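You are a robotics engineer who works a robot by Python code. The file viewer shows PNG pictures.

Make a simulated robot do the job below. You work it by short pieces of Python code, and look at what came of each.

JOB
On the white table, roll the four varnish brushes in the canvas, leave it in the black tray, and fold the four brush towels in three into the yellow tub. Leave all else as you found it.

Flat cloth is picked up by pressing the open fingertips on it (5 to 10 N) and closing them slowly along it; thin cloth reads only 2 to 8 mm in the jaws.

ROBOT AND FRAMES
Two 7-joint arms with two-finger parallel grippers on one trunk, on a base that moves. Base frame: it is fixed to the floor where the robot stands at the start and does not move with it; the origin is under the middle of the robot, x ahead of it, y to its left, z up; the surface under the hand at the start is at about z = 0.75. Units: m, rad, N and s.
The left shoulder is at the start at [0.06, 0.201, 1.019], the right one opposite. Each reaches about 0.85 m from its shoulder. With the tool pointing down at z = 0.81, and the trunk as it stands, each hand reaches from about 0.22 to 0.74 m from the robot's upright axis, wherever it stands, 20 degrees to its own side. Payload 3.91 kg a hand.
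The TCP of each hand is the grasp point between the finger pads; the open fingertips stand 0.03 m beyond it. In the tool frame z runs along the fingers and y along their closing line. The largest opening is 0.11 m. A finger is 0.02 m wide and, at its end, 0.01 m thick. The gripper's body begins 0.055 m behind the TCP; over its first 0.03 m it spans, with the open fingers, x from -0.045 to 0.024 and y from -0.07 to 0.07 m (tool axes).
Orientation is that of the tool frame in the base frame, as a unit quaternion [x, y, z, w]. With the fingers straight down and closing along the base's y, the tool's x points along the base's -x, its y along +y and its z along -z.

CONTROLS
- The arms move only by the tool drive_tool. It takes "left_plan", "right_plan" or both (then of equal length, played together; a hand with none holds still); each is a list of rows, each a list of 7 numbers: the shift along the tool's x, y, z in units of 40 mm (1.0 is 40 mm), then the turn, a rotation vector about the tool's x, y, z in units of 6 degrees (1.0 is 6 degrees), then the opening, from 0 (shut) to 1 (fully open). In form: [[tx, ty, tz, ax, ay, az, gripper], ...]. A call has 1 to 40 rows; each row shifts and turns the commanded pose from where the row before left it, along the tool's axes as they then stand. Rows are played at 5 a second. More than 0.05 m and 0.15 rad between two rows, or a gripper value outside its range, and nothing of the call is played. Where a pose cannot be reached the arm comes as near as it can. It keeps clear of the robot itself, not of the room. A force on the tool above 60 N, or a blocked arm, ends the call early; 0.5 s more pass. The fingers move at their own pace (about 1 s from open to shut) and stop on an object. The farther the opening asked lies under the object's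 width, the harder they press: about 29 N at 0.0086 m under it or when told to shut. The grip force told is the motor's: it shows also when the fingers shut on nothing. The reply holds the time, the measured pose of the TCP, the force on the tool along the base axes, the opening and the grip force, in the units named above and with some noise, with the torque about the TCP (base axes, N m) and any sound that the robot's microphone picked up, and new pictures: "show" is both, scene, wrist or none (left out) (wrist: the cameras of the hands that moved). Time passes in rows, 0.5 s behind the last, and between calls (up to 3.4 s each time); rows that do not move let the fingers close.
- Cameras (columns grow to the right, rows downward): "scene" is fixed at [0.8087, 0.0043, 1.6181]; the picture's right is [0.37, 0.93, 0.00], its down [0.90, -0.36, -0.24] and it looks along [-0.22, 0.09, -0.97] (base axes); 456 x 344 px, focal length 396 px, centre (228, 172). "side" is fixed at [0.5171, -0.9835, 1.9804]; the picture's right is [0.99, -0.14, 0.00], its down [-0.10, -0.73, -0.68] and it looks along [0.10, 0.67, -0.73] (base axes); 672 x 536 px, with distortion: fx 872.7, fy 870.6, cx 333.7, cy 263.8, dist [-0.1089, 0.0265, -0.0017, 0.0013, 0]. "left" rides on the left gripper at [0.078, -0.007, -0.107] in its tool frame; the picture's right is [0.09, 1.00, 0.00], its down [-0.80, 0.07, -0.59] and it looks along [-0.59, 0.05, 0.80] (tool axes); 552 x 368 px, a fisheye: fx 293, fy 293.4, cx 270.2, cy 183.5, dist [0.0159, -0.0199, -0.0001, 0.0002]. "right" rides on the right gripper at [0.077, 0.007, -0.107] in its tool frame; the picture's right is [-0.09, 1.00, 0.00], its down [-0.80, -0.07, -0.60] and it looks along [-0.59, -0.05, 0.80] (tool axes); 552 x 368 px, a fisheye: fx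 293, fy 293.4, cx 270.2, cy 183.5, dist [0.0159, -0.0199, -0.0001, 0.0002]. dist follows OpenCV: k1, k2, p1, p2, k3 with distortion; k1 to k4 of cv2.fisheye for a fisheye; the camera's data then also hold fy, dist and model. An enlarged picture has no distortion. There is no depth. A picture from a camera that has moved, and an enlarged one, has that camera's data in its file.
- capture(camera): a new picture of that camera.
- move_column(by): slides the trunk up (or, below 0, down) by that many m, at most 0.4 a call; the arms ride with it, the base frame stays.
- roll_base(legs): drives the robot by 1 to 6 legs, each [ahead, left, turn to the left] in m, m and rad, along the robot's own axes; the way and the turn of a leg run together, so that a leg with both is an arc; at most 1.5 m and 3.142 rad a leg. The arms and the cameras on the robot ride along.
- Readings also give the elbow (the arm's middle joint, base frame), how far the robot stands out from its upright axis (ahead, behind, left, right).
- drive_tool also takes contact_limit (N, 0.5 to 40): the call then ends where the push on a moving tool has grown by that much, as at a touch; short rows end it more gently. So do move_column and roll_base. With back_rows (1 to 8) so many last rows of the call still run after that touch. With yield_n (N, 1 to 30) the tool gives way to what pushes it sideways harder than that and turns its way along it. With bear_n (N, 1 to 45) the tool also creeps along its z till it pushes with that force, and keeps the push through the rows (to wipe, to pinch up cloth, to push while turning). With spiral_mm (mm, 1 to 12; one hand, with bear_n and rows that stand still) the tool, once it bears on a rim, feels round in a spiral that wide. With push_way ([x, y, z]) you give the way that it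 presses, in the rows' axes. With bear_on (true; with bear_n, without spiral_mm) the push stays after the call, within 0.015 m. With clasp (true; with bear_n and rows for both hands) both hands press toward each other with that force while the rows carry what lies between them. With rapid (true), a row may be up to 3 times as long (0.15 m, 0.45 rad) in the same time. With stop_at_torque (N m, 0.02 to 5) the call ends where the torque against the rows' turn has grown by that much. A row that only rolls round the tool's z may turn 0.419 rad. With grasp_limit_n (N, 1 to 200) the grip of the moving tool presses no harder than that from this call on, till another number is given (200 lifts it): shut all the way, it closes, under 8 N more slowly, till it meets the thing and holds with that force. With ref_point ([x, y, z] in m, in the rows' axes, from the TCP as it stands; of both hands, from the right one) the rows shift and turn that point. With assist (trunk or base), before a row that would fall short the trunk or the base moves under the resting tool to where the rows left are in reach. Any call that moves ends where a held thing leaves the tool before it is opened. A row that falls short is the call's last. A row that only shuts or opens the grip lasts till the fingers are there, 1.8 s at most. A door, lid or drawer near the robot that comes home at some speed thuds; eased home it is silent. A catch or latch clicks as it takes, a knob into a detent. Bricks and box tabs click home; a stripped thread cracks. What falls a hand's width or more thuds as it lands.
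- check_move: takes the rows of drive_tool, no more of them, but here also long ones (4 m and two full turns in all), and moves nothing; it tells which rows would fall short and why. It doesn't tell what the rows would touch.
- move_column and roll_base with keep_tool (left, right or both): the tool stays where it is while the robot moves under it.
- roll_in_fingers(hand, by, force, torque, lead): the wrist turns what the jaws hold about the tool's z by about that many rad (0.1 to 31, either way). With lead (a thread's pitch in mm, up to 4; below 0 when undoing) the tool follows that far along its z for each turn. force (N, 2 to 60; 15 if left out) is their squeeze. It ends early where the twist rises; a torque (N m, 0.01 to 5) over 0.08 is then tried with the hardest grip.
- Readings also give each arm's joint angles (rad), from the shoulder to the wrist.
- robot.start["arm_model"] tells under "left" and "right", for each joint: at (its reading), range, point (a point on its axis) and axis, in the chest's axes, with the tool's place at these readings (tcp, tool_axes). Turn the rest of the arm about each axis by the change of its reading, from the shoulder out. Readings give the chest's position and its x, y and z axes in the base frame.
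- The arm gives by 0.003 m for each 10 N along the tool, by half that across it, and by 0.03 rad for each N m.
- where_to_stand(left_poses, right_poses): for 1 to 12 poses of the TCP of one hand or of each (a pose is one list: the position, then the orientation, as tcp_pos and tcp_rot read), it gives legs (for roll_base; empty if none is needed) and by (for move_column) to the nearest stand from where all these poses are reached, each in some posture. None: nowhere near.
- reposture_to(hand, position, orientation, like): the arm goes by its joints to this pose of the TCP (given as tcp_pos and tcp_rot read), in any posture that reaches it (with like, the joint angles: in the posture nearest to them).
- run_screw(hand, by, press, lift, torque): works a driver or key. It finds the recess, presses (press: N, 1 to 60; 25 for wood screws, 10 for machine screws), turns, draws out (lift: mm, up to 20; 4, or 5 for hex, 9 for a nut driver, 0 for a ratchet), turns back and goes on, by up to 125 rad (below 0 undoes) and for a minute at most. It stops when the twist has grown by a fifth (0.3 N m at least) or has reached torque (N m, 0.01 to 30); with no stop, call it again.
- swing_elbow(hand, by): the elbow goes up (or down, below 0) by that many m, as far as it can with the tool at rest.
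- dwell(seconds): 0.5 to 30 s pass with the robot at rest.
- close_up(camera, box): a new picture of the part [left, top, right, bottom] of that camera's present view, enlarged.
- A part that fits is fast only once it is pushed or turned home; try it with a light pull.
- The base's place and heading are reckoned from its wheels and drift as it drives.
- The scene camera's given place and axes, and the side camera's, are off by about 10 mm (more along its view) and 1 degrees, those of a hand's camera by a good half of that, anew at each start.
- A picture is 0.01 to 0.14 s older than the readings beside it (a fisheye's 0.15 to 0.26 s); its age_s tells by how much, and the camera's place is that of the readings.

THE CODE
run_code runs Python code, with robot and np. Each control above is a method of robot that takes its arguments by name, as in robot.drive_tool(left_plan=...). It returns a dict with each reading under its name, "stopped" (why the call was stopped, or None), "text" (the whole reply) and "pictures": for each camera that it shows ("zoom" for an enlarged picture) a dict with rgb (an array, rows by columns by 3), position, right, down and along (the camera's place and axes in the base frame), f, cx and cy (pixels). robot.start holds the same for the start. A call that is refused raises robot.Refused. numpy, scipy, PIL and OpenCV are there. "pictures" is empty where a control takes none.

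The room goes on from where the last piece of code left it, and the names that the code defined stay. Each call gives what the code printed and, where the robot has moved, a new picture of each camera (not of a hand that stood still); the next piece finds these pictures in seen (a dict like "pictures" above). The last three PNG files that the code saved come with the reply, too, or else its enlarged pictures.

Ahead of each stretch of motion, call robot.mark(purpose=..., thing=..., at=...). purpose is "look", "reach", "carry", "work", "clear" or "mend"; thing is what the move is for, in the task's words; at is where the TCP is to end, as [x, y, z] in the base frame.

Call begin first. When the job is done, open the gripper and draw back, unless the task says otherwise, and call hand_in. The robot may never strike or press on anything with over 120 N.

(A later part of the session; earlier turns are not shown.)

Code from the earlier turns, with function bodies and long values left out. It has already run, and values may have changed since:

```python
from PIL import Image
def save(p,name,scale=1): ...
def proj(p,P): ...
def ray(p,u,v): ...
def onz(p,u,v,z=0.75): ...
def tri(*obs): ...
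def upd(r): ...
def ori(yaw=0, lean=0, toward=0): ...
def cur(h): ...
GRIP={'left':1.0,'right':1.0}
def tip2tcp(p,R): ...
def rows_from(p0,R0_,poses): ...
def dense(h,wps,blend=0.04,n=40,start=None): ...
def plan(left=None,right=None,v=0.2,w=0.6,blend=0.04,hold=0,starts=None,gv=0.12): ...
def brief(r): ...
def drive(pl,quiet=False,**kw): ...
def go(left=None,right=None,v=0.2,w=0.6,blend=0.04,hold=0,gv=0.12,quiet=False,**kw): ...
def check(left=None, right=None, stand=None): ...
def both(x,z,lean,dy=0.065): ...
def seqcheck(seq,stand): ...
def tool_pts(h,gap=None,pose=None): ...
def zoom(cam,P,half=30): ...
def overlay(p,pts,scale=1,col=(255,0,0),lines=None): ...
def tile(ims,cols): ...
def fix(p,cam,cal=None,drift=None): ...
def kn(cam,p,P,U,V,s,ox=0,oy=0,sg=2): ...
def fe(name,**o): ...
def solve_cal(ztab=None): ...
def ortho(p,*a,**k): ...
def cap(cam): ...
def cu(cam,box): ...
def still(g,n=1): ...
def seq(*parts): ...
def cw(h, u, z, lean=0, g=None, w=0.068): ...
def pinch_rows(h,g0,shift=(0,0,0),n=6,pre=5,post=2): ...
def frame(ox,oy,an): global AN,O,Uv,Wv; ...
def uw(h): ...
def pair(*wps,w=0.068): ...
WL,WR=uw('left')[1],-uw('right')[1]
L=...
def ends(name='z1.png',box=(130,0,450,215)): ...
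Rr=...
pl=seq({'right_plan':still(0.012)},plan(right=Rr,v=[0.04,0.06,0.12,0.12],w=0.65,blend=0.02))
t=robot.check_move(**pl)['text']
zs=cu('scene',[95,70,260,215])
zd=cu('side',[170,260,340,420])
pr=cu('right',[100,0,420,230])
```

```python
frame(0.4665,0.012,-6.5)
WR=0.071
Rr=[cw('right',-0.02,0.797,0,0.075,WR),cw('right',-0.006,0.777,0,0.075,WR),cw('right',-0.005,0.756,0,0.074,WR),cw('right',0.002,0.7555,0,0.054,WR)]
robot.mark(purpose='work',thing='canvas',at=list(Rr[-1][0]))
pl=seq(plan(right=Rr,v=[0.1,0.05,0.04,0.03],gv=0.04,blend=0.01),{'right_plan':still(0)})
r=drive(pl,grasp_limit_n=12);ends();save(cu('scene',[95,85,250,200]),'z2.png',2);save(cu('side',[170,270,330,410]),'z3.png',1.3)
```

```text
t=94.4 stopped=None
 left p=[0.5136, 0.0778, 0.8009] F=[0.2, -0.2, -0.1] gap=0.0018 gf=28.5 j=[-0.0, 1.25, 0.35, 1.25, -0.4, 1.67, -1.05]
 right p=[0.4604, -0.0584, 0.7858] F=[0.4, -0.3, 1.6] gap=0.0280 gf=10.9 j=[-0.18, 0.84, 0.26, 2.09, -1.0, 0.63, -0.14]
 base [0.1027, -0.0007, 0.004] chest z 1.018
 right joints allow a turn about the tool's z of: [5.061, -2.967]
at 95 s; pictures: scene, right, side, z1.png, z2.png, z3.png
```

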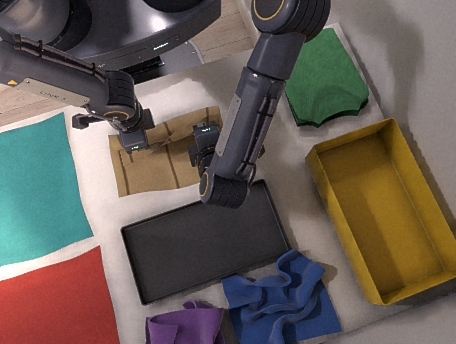

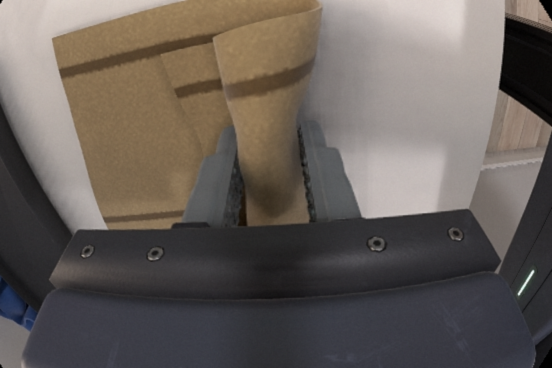

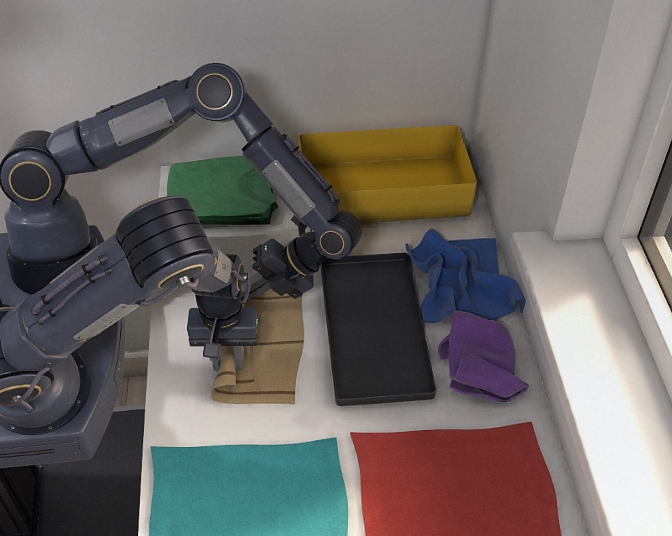

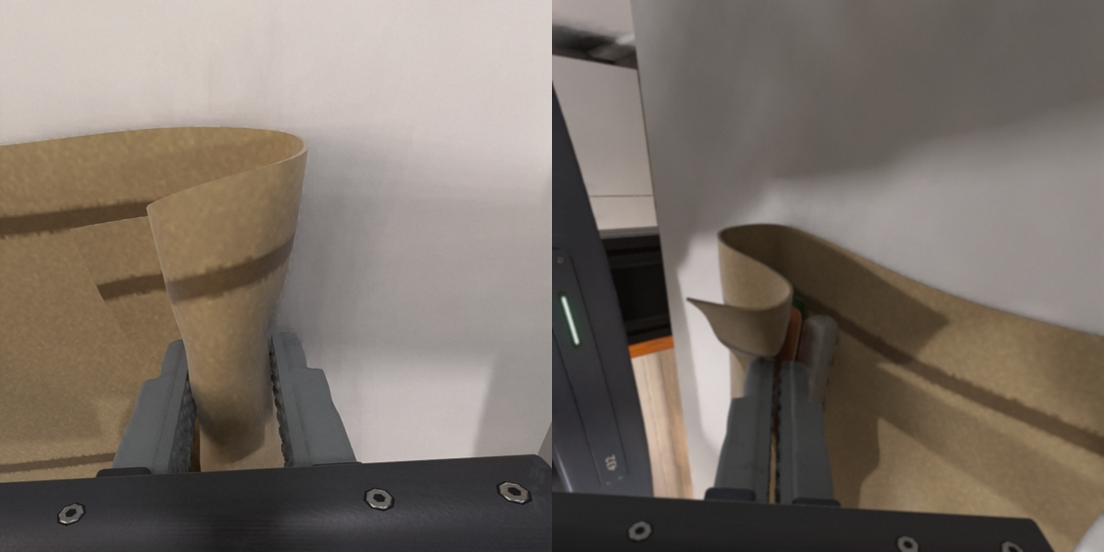

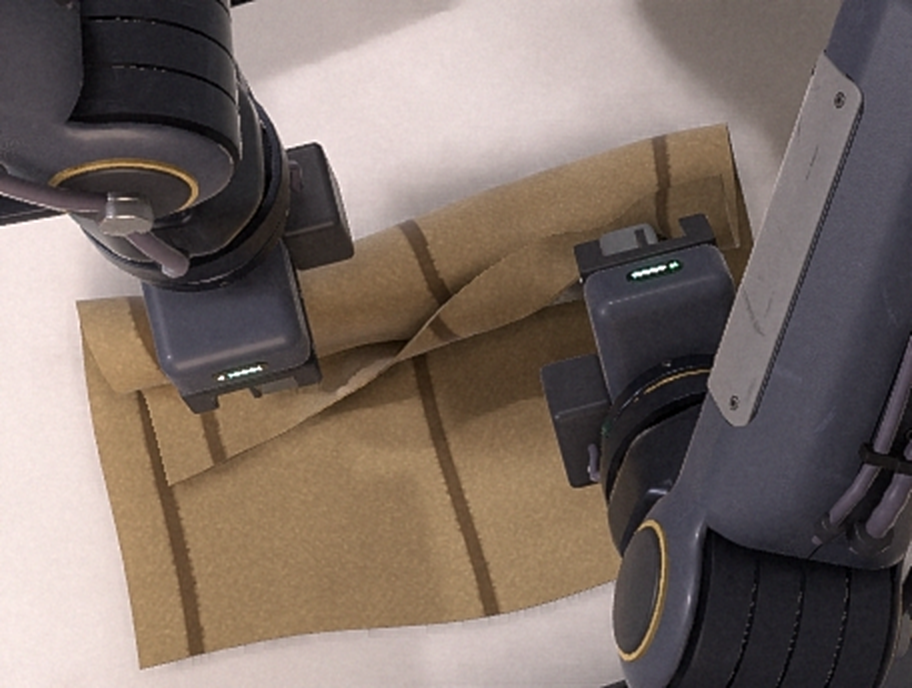

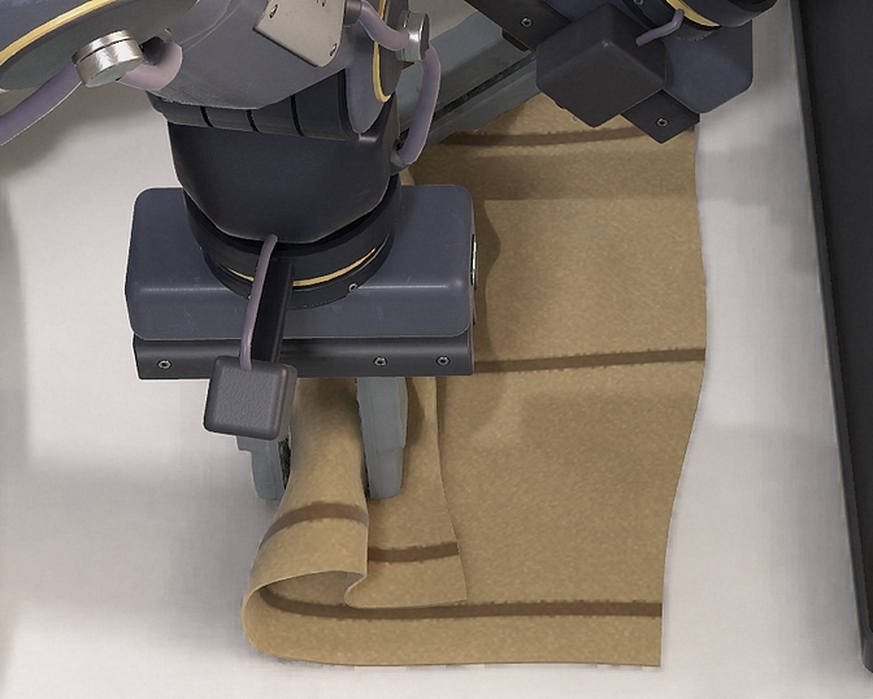

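```python
GRIP['left']=0.012/0.11
L=[cw('left',0.04,0.784,50,0.012,WL),cw('left',0.057,0.79,45,0.016,WL),cw('left',0.04,0.815,15,0.05,0.068),cw('left',0.0,0.815,0,0.075,0.066)]
robot.mark(purpose='work',thing='canvas',at=list(L[-1][0]))
pl=seq({'left_plan':still(0.012)},plan(left=L,v=[0.04,0.06,0.12,0.12],w=0.65,blend=0.02));t=robot.check_move(**pl)['text'];print(t)
def look_roll(z=0.762,xr=(0.38,0.63)):
    zs=cu('scene',[95,70,260,215]);zd=cu('side',[170,260,340,420])
    tile([ortho(q,xr,(-0.16,0.16),z=z,res=0.0005,grid=0.02) for q in(zs,zd,cap('left'),cap('right'))],2).save('o1.png')
    ends();save(cu('side',[170,270,330,410]),'z3.png',1.3)
if t.startswith('every'):
    r=drive(pl);look_roll()
```

```text
every row is in reach
t=98.7 stopped=None
 left p=[0.4744, 0.0777, 0.8454] F=[0.0, 0.3, -0.3] gap=0.0752 gf=0.0 j=[-0.14, 0.66, 0.31, 2.06, -0.79, 0.76, -0.62]
 right p=[0.46, -0.0586, 0.7854] F=[0.0, 0.1, 0.3] gap=0.0204 gf=10.4 j=[-0.19, 0.84, 0.26, 2.09, -1.01, 0.62, -0.14]
 base [0.1027, -0.0007, 0.004] chest z 1.018
 left joints allow a turn about the tool's z of: [2.618, -2.618]
at 99 s; pictures: scene, right, left, side, o1.png, z1.png, z3.png
```

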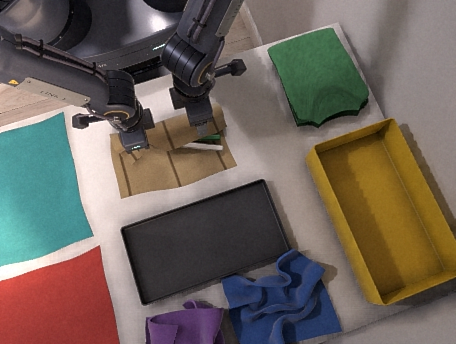

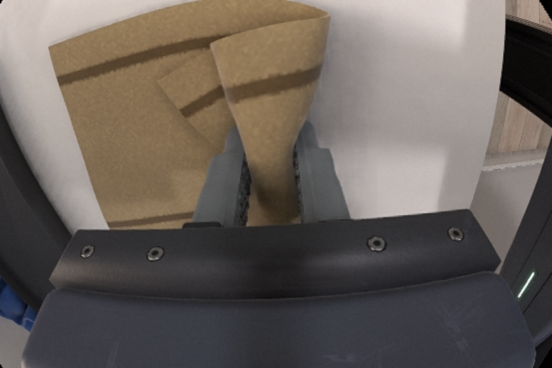

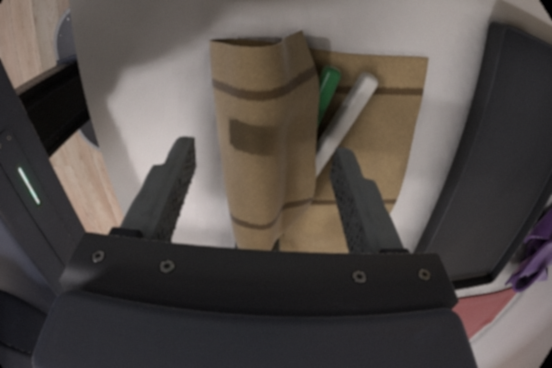

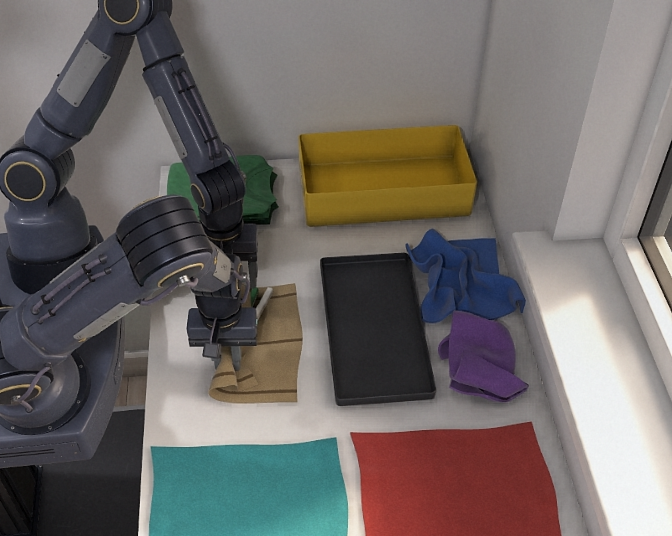

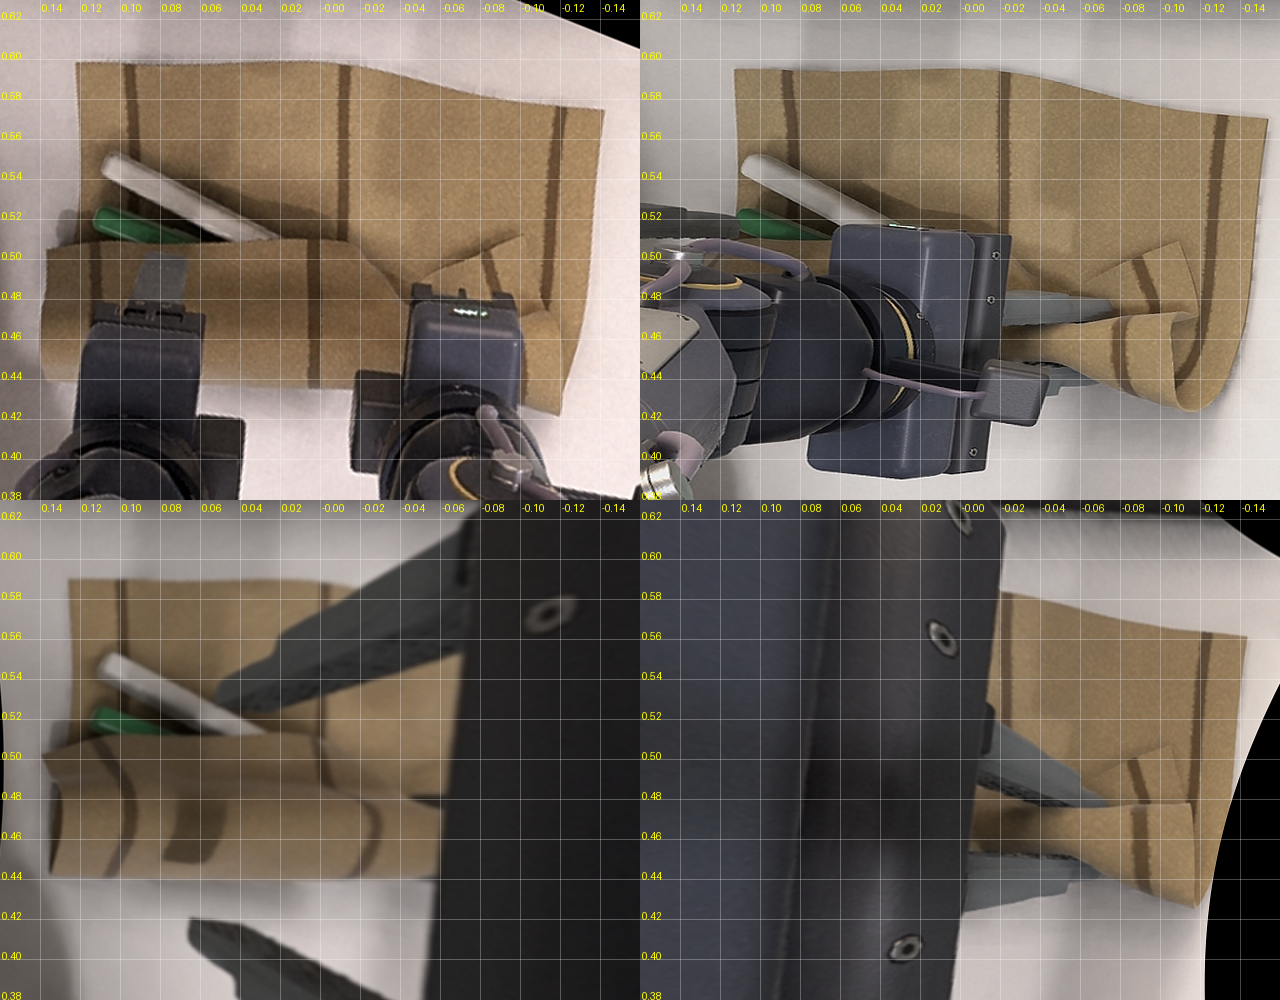

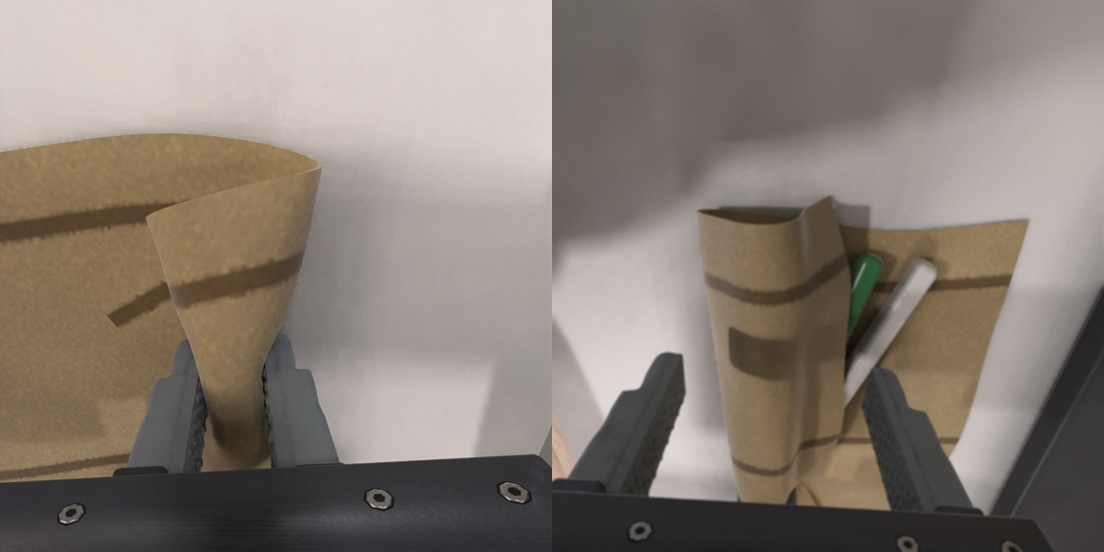

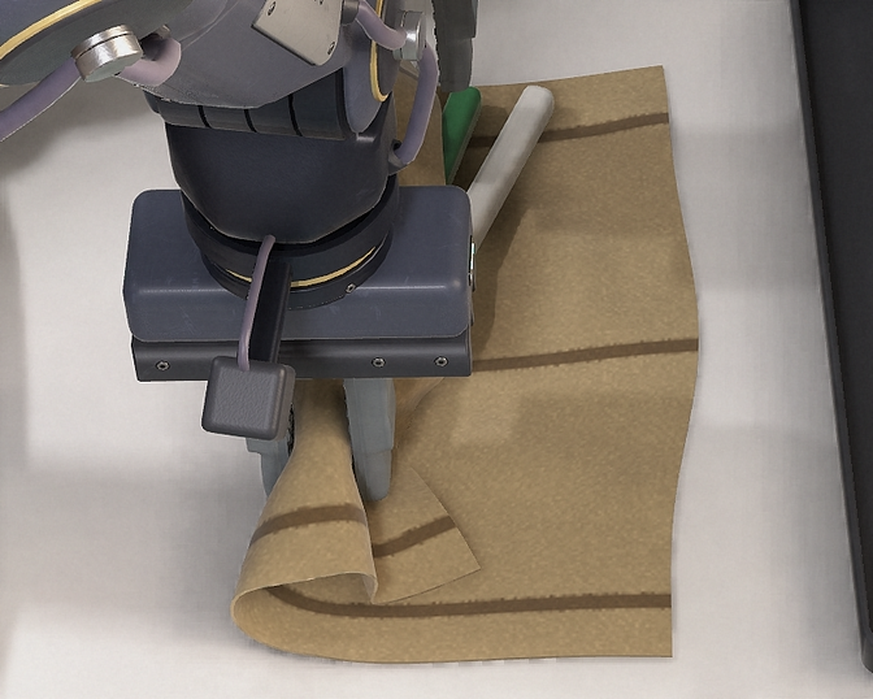

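```python
def fw(h,u,z,lean,g,w,finger=1):
    # waypoint given by the inner tip corner of the front (1) or rear (-1) finger
    t=np.radians(lean);return cw(h,u-finger*g/2*np.cos(t),z+finger*g/2*np.sin(t),lean,g,w)
L=[fw('left',0.084,0.79,32,0.06,0.075),fw('left',0.084,0.7595,32,0.06,0.075),fw('left',0.014,0.7595,32,0.06,0.075)]
robot.mark(purpose='mend',thing='varnish brushes',at=list(L[-1][0]))
pl=plan(left=L,v=[0.12,0.06,0.04],blend=0.006)
pl['right_plan']=still(0.040,len(pl['left_plan']))
t=robot.check_move(**pl)['text'];print(t)
if t.startswith('every'):
    r=drive(pl);look_roll()
```

```text
every row is in reach
t=102.9 stopped=None
 left p=[0.4789, 0.0853, 0.8011] F=[0.6, 0.1, -0.3] gap=0.0602 gf=0.3 j=[0.01, 1.02, 0.36, 1.65, -0.51, 1.26, -0.94]
 right p=[0.4601, -0.0582, 0.7853] F=[-0.1, -0.2, 0.3] gap=0.0306 gf=0.3 j=[-0.19, 0.85, 0.26, 2.09, -1.01, 0.63, -0.14]
 base [0.1027, -0.0007, 0.004] chest z 1.018
 left joints allow a turn about the tool's z of: [2.443, -5.061] | right joints allow a turn about the tool's z of: [5.061, -2.967]
at 103 s; pictures: scene, right, left, side, o1.png, z1.png, z3.png
```

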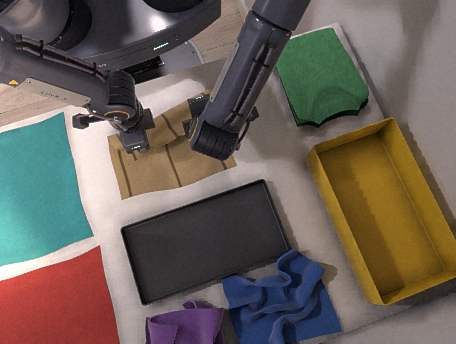

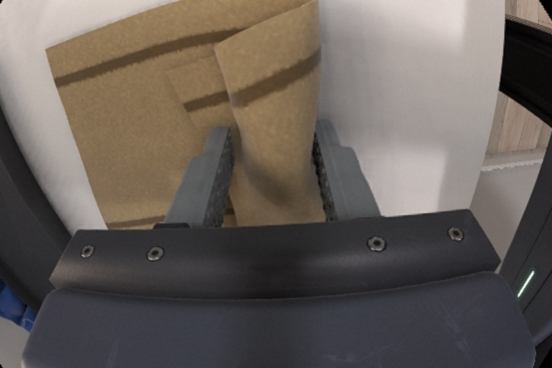

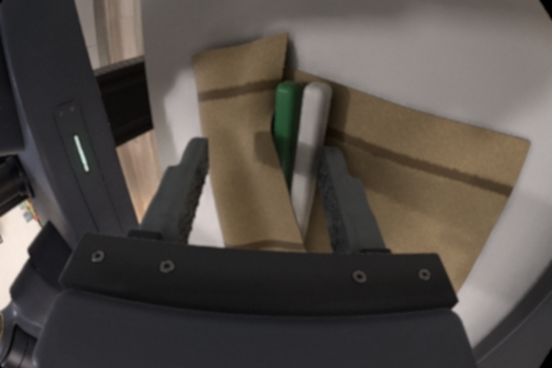

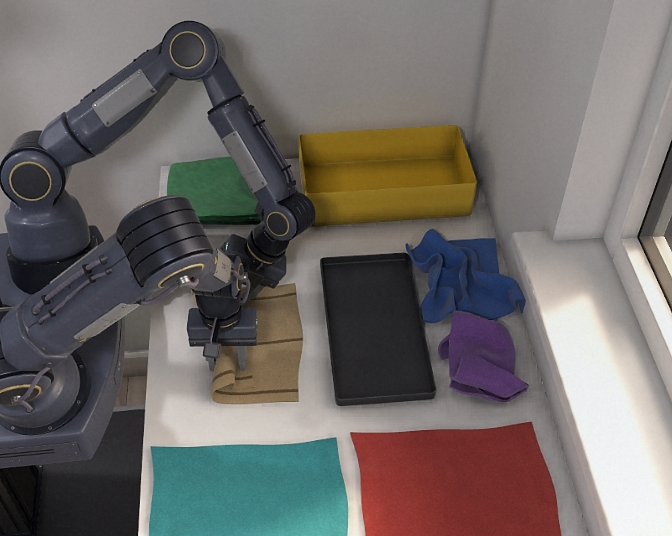

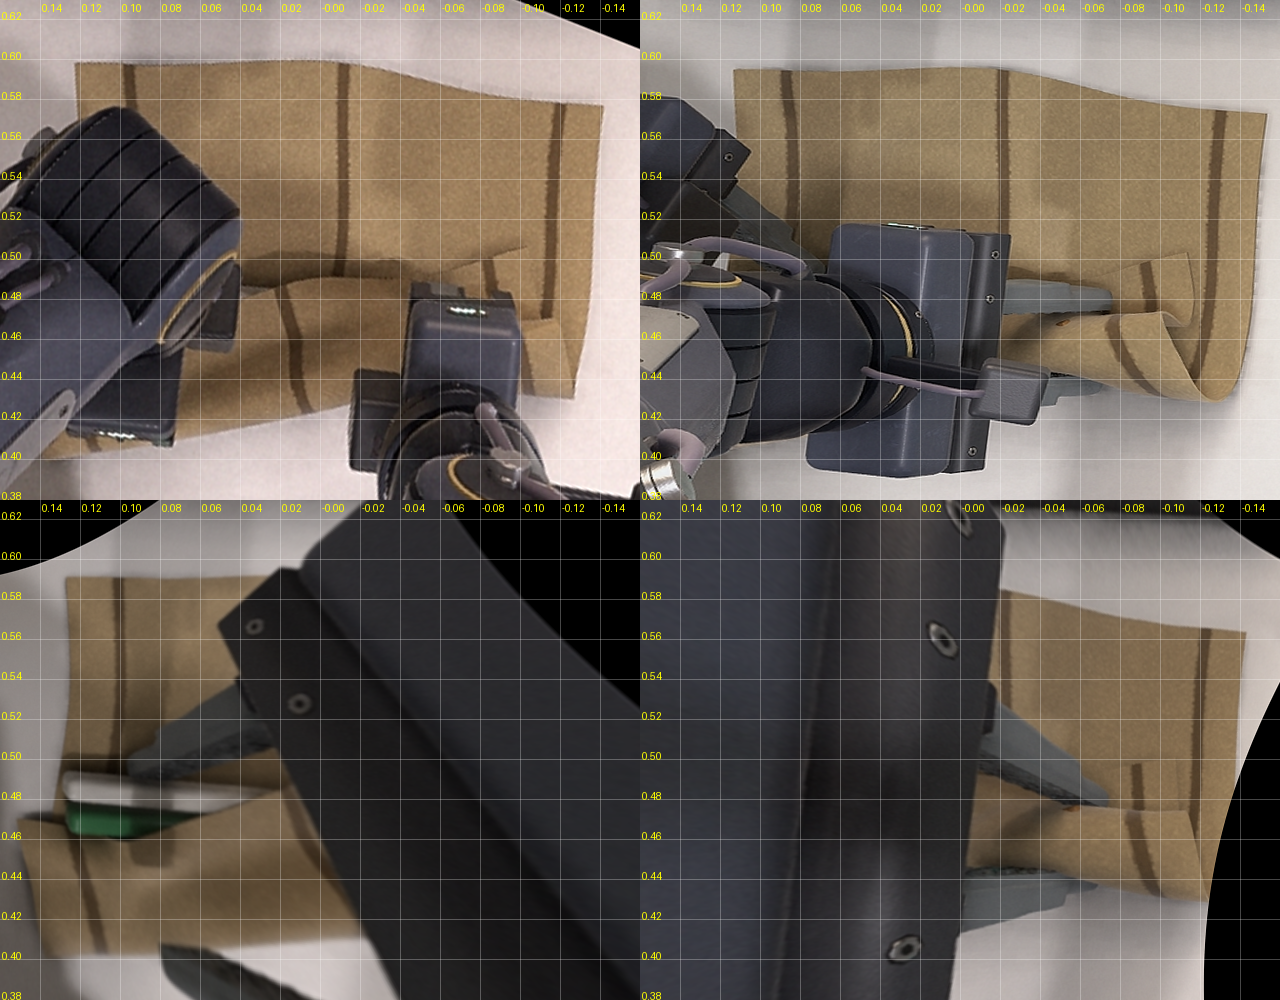

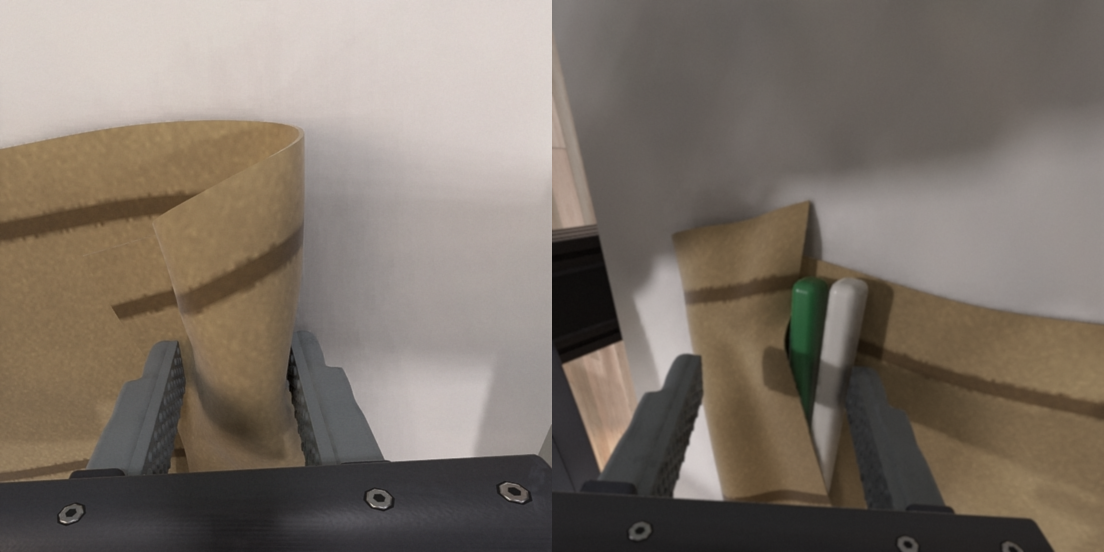

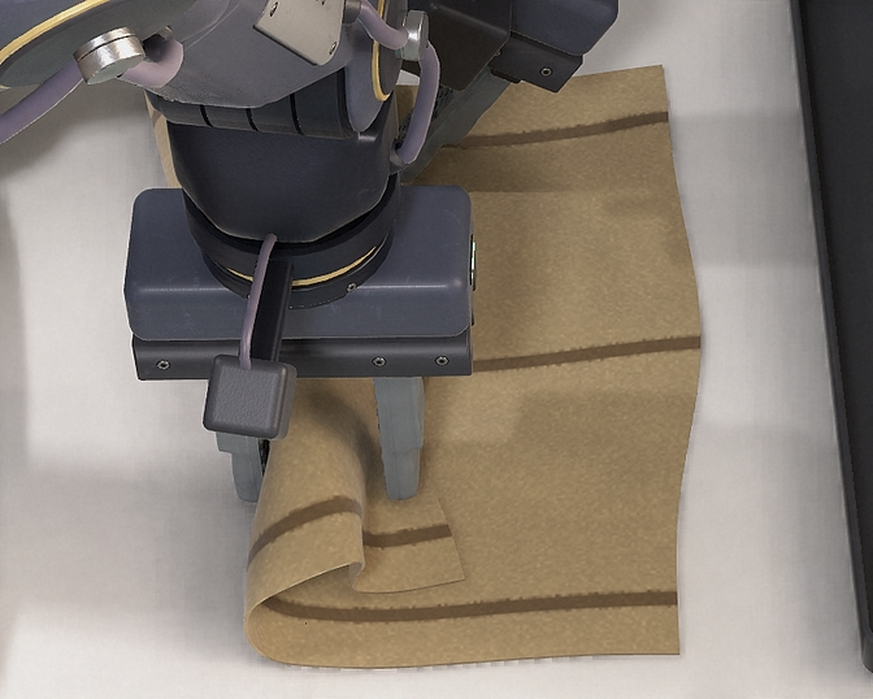

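```python
pL=cu('left',[170,10,400,200]);save(pL,'z1.png',1.8)
ortho(pL,(0.39,0.53),(0.02,0.18),z=0.765,res=0.0002,grid=0.01,name='o1.png')
zs=cu('scene',[150,70,250,150]);save(zs,'z2.png',2)
```

```text
at 103 s; pictures: z1.png, o1.png, z2.png
```

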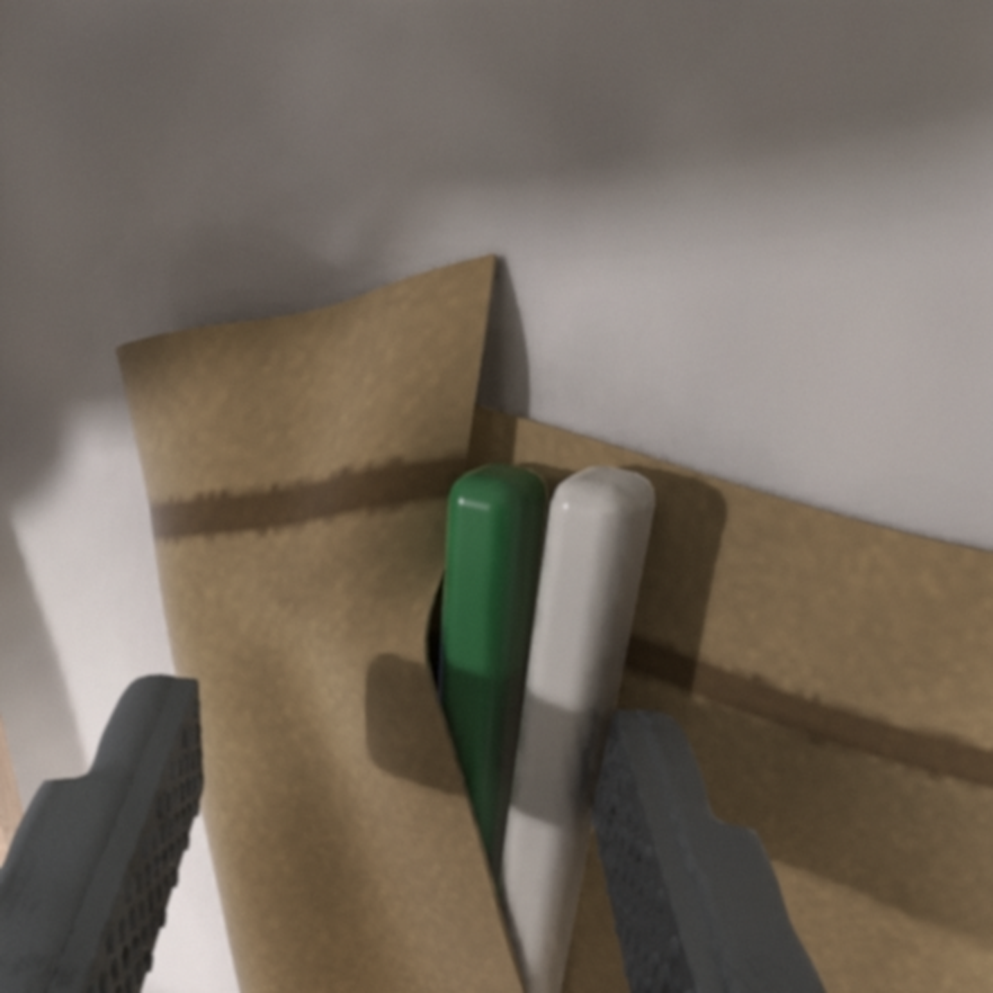

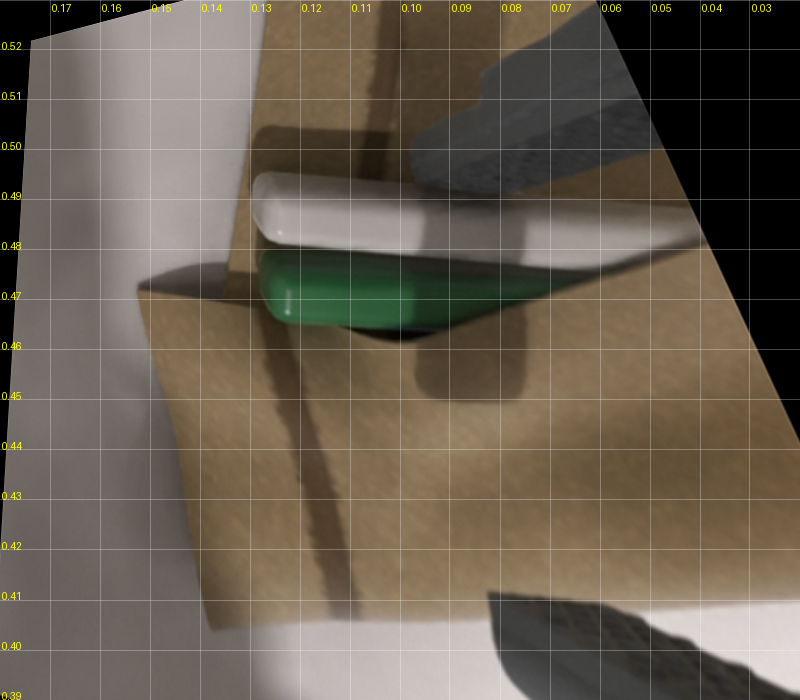

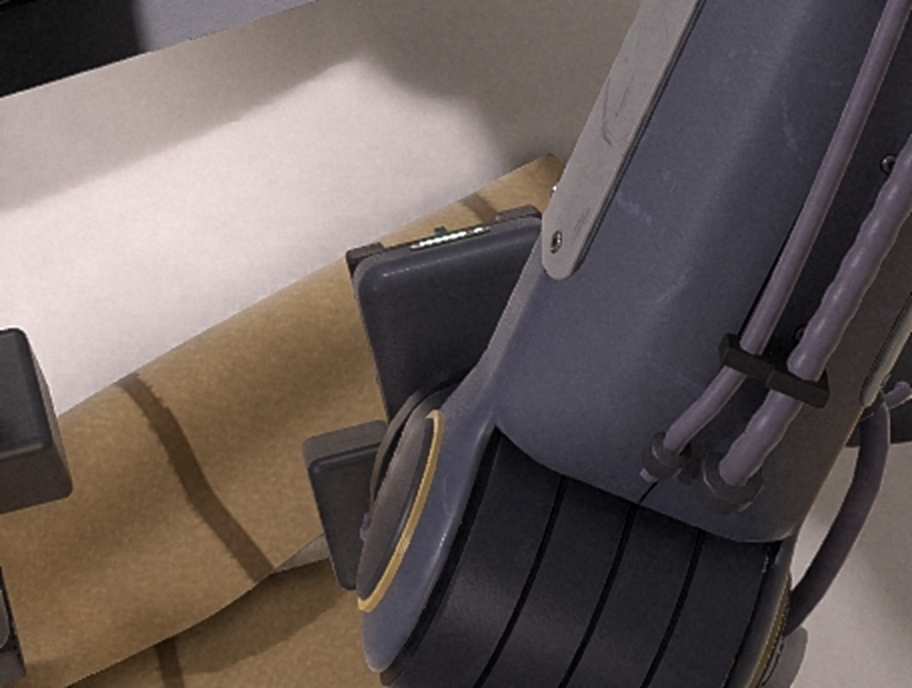

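```python
RL=ori(-90-5)
def tp(x,y,z,R,g=None): return (tip2tcp([x,y,z],R),R,g)
L=[fw('left',0.022,0.772,28,0.055,0.082),tp(0.485,0.135,0.79,ori(-95,10,-5),0.02),tp(0.481,0.147,0.775,RL,0.004),tp(0.481,0.147,0.7545,RL,0.004),tp(0.478,0.111,0.7545,RL,0.004)]
robot.mark(purpose='mend',thing='varnish brushes',at=list(L[-1][0]))
pl=plan(left=L,v=[0.06,0.1,0.08,0.05,0.03],gv=0.08,blend=0.005)
t=robot.check_move(**pl)['text'];print(t)
if t.startswith('every'):
    r=drive(pl);look_roll()
```

```text
every row is in reach
t=106.7 stopped=None
 left p=[0.478, 0.1117, 0.7846] F=[0.2, 0.2, -0.1] gap=0.0054 gf=0.1 j=[-0.1, 0.78, 0.17, 2.09, -0.96, 0.58, -0.55]
 right p=[0.46, -0.0582, 0.7854] F=[0.0, -0.2, 0.1] gap=0.0404 gf=0.4 j=[-0.18, 0.85, 0.26, 2.09, -1.01, 0.63, -0.14]
 base [0.1027, -0.0007, 0.004] chest z 1.018
 left joints allow a turn about the tool's z of: [2.618, -5.411]
at 107 s; pictures: scene, left, side, o1.png, z1.png, z3.png
```

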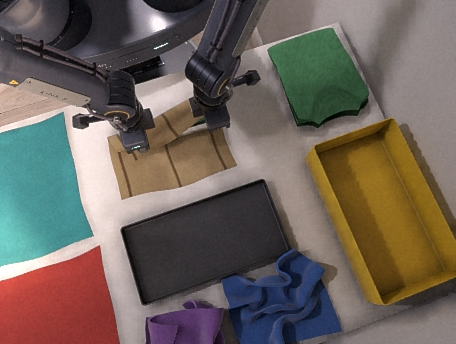

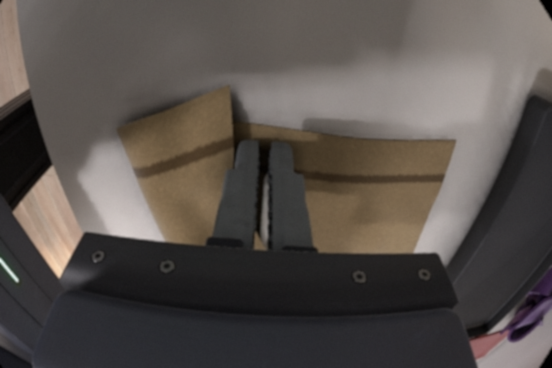

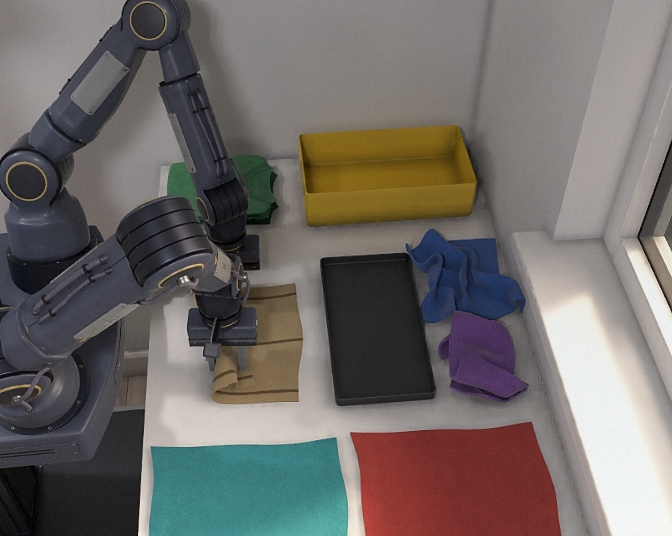

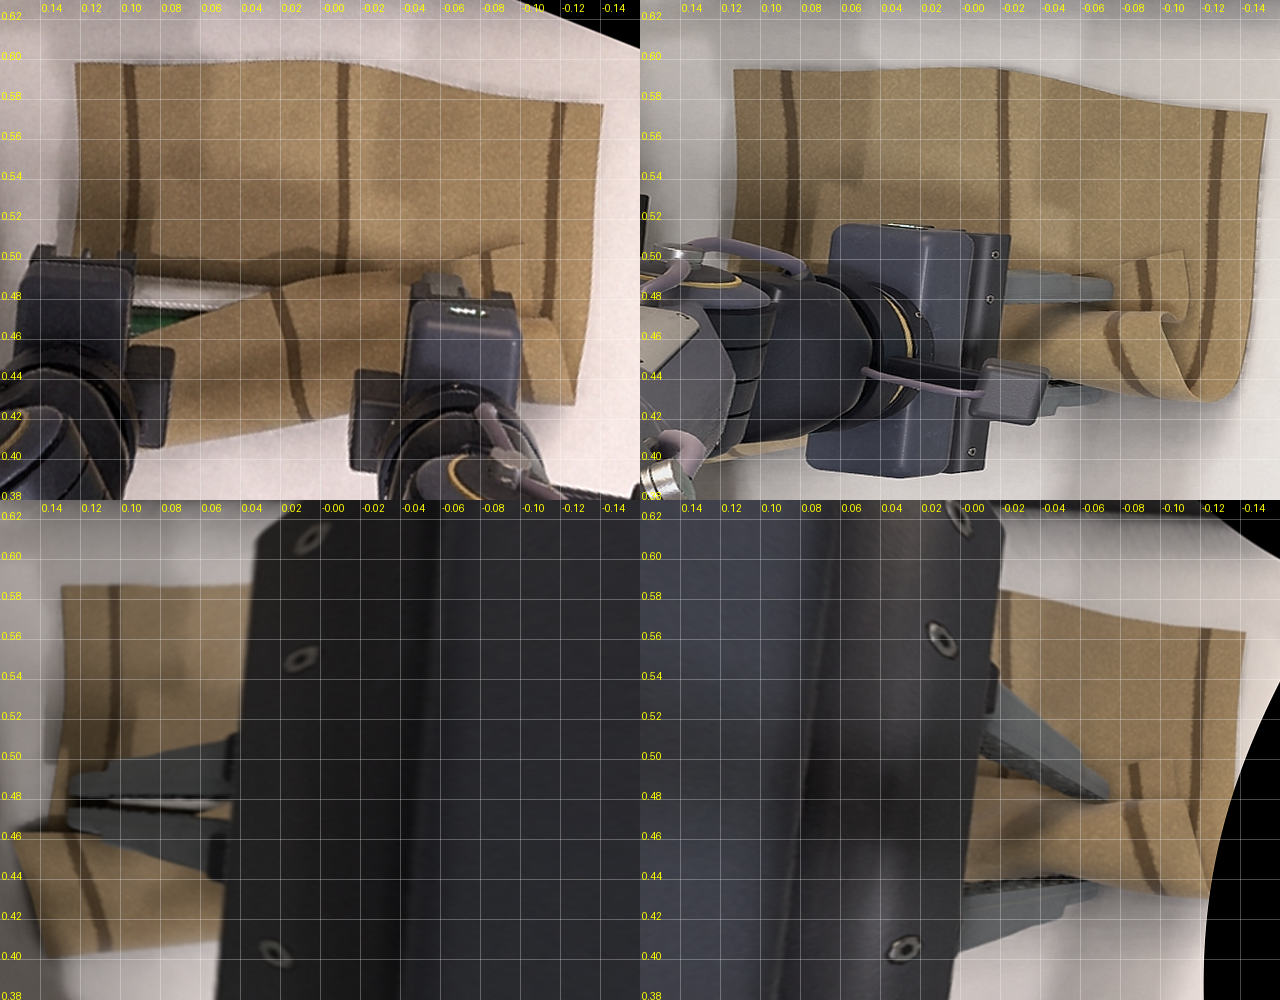

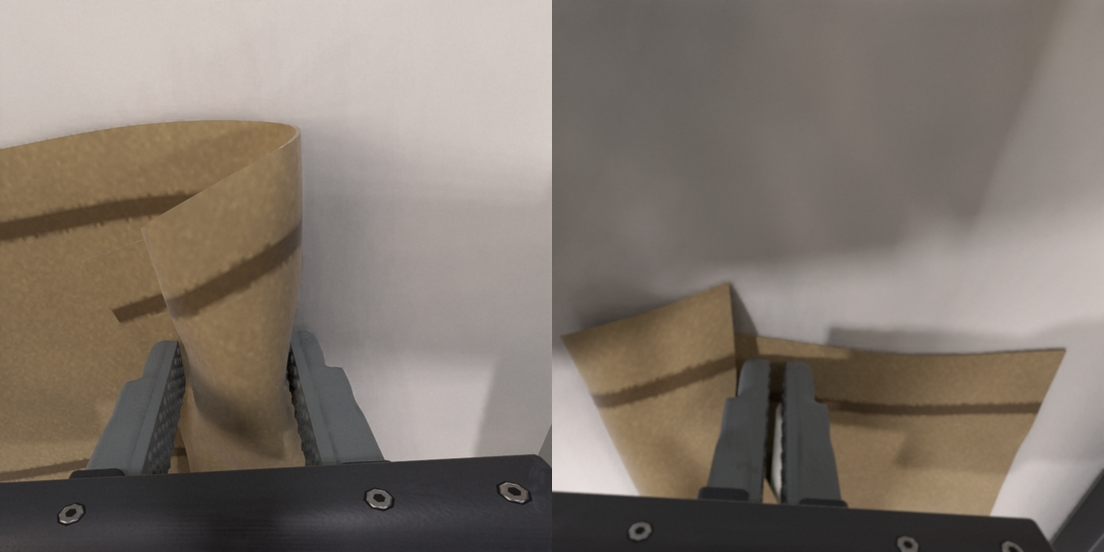

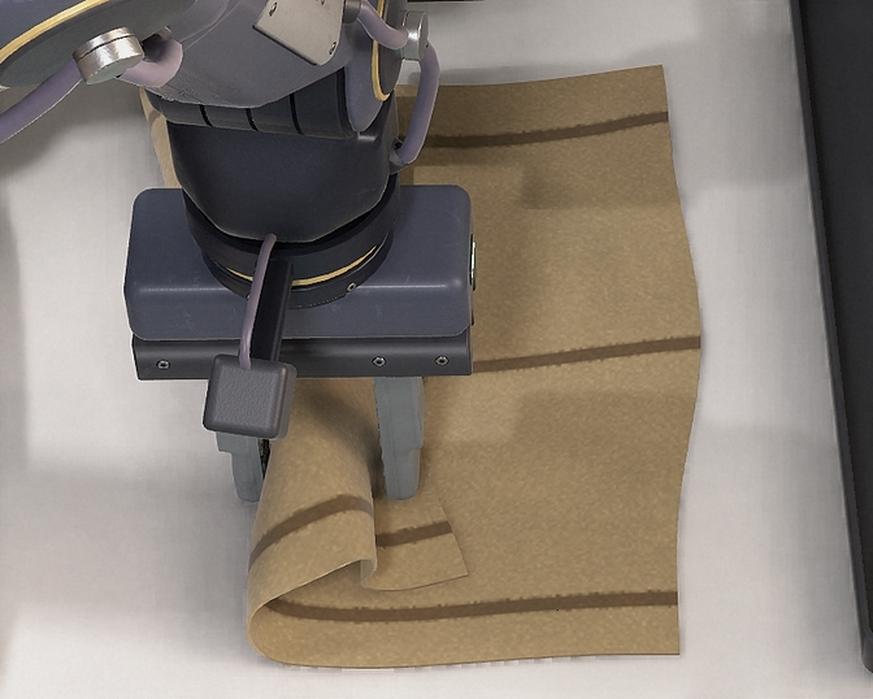

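```python
frame(0.4665,0.012,-3)
# rear finger's inner tip corner, given by u
L=[tp(0.478,0.116,0.775,RL,0.006),cw('left',-0.02,0.80,-8,0.06,0.085),fw('left',-0.074,0.775,-15,0.085,0.072,-1),fw('left',-0.074,0.7565,-15,0.085,0.072,-1),fw('left',-0.055,0.7565,-15,0.085,0.072,-1),fw('left',-0.03,0.7605,-15,0.085,0.072,-1)]
robot.mark(purpose='mend',thing='canvas',at=list(L[-1][0]))
pl=plan(left=L,v=[0.08,0.12,0.12,0.05,0.035,0.035],gv=0.08,blend=0.006)
t=robot.check_move(**pl)['text'];print(t)
if t.startswith('every'):
    r=drive(pl,grasp_limit_n=200);look_roll()
```

```text
every row is in reach
t=110.1 stopped=None
 left p=[0.4735, 0.0837, 0.8002] F=[0.1, 0.2, -0.1] gap=0.0852 gf=0.1 j=[-0.47, 0.74, -0.1, 2.26, -1.5, 0.34, 0.21]
 right p=[0.46, -0.0584, 0.7853] F=[0.0, -0.2, 0.1] gap=0.0404 gf=0.4 j=[-0.18, 0.85, 0.26, 2.08, -1.0, 0.63, -0.14]
 base [0.1027, -0.0007, 0.004] chest z 1.018
 left joints allow a turn about the tool's z of: [3.142, -5.585]
at 110 s; pictures: scene, left, side, o1.png, z1.png, z3.png
```

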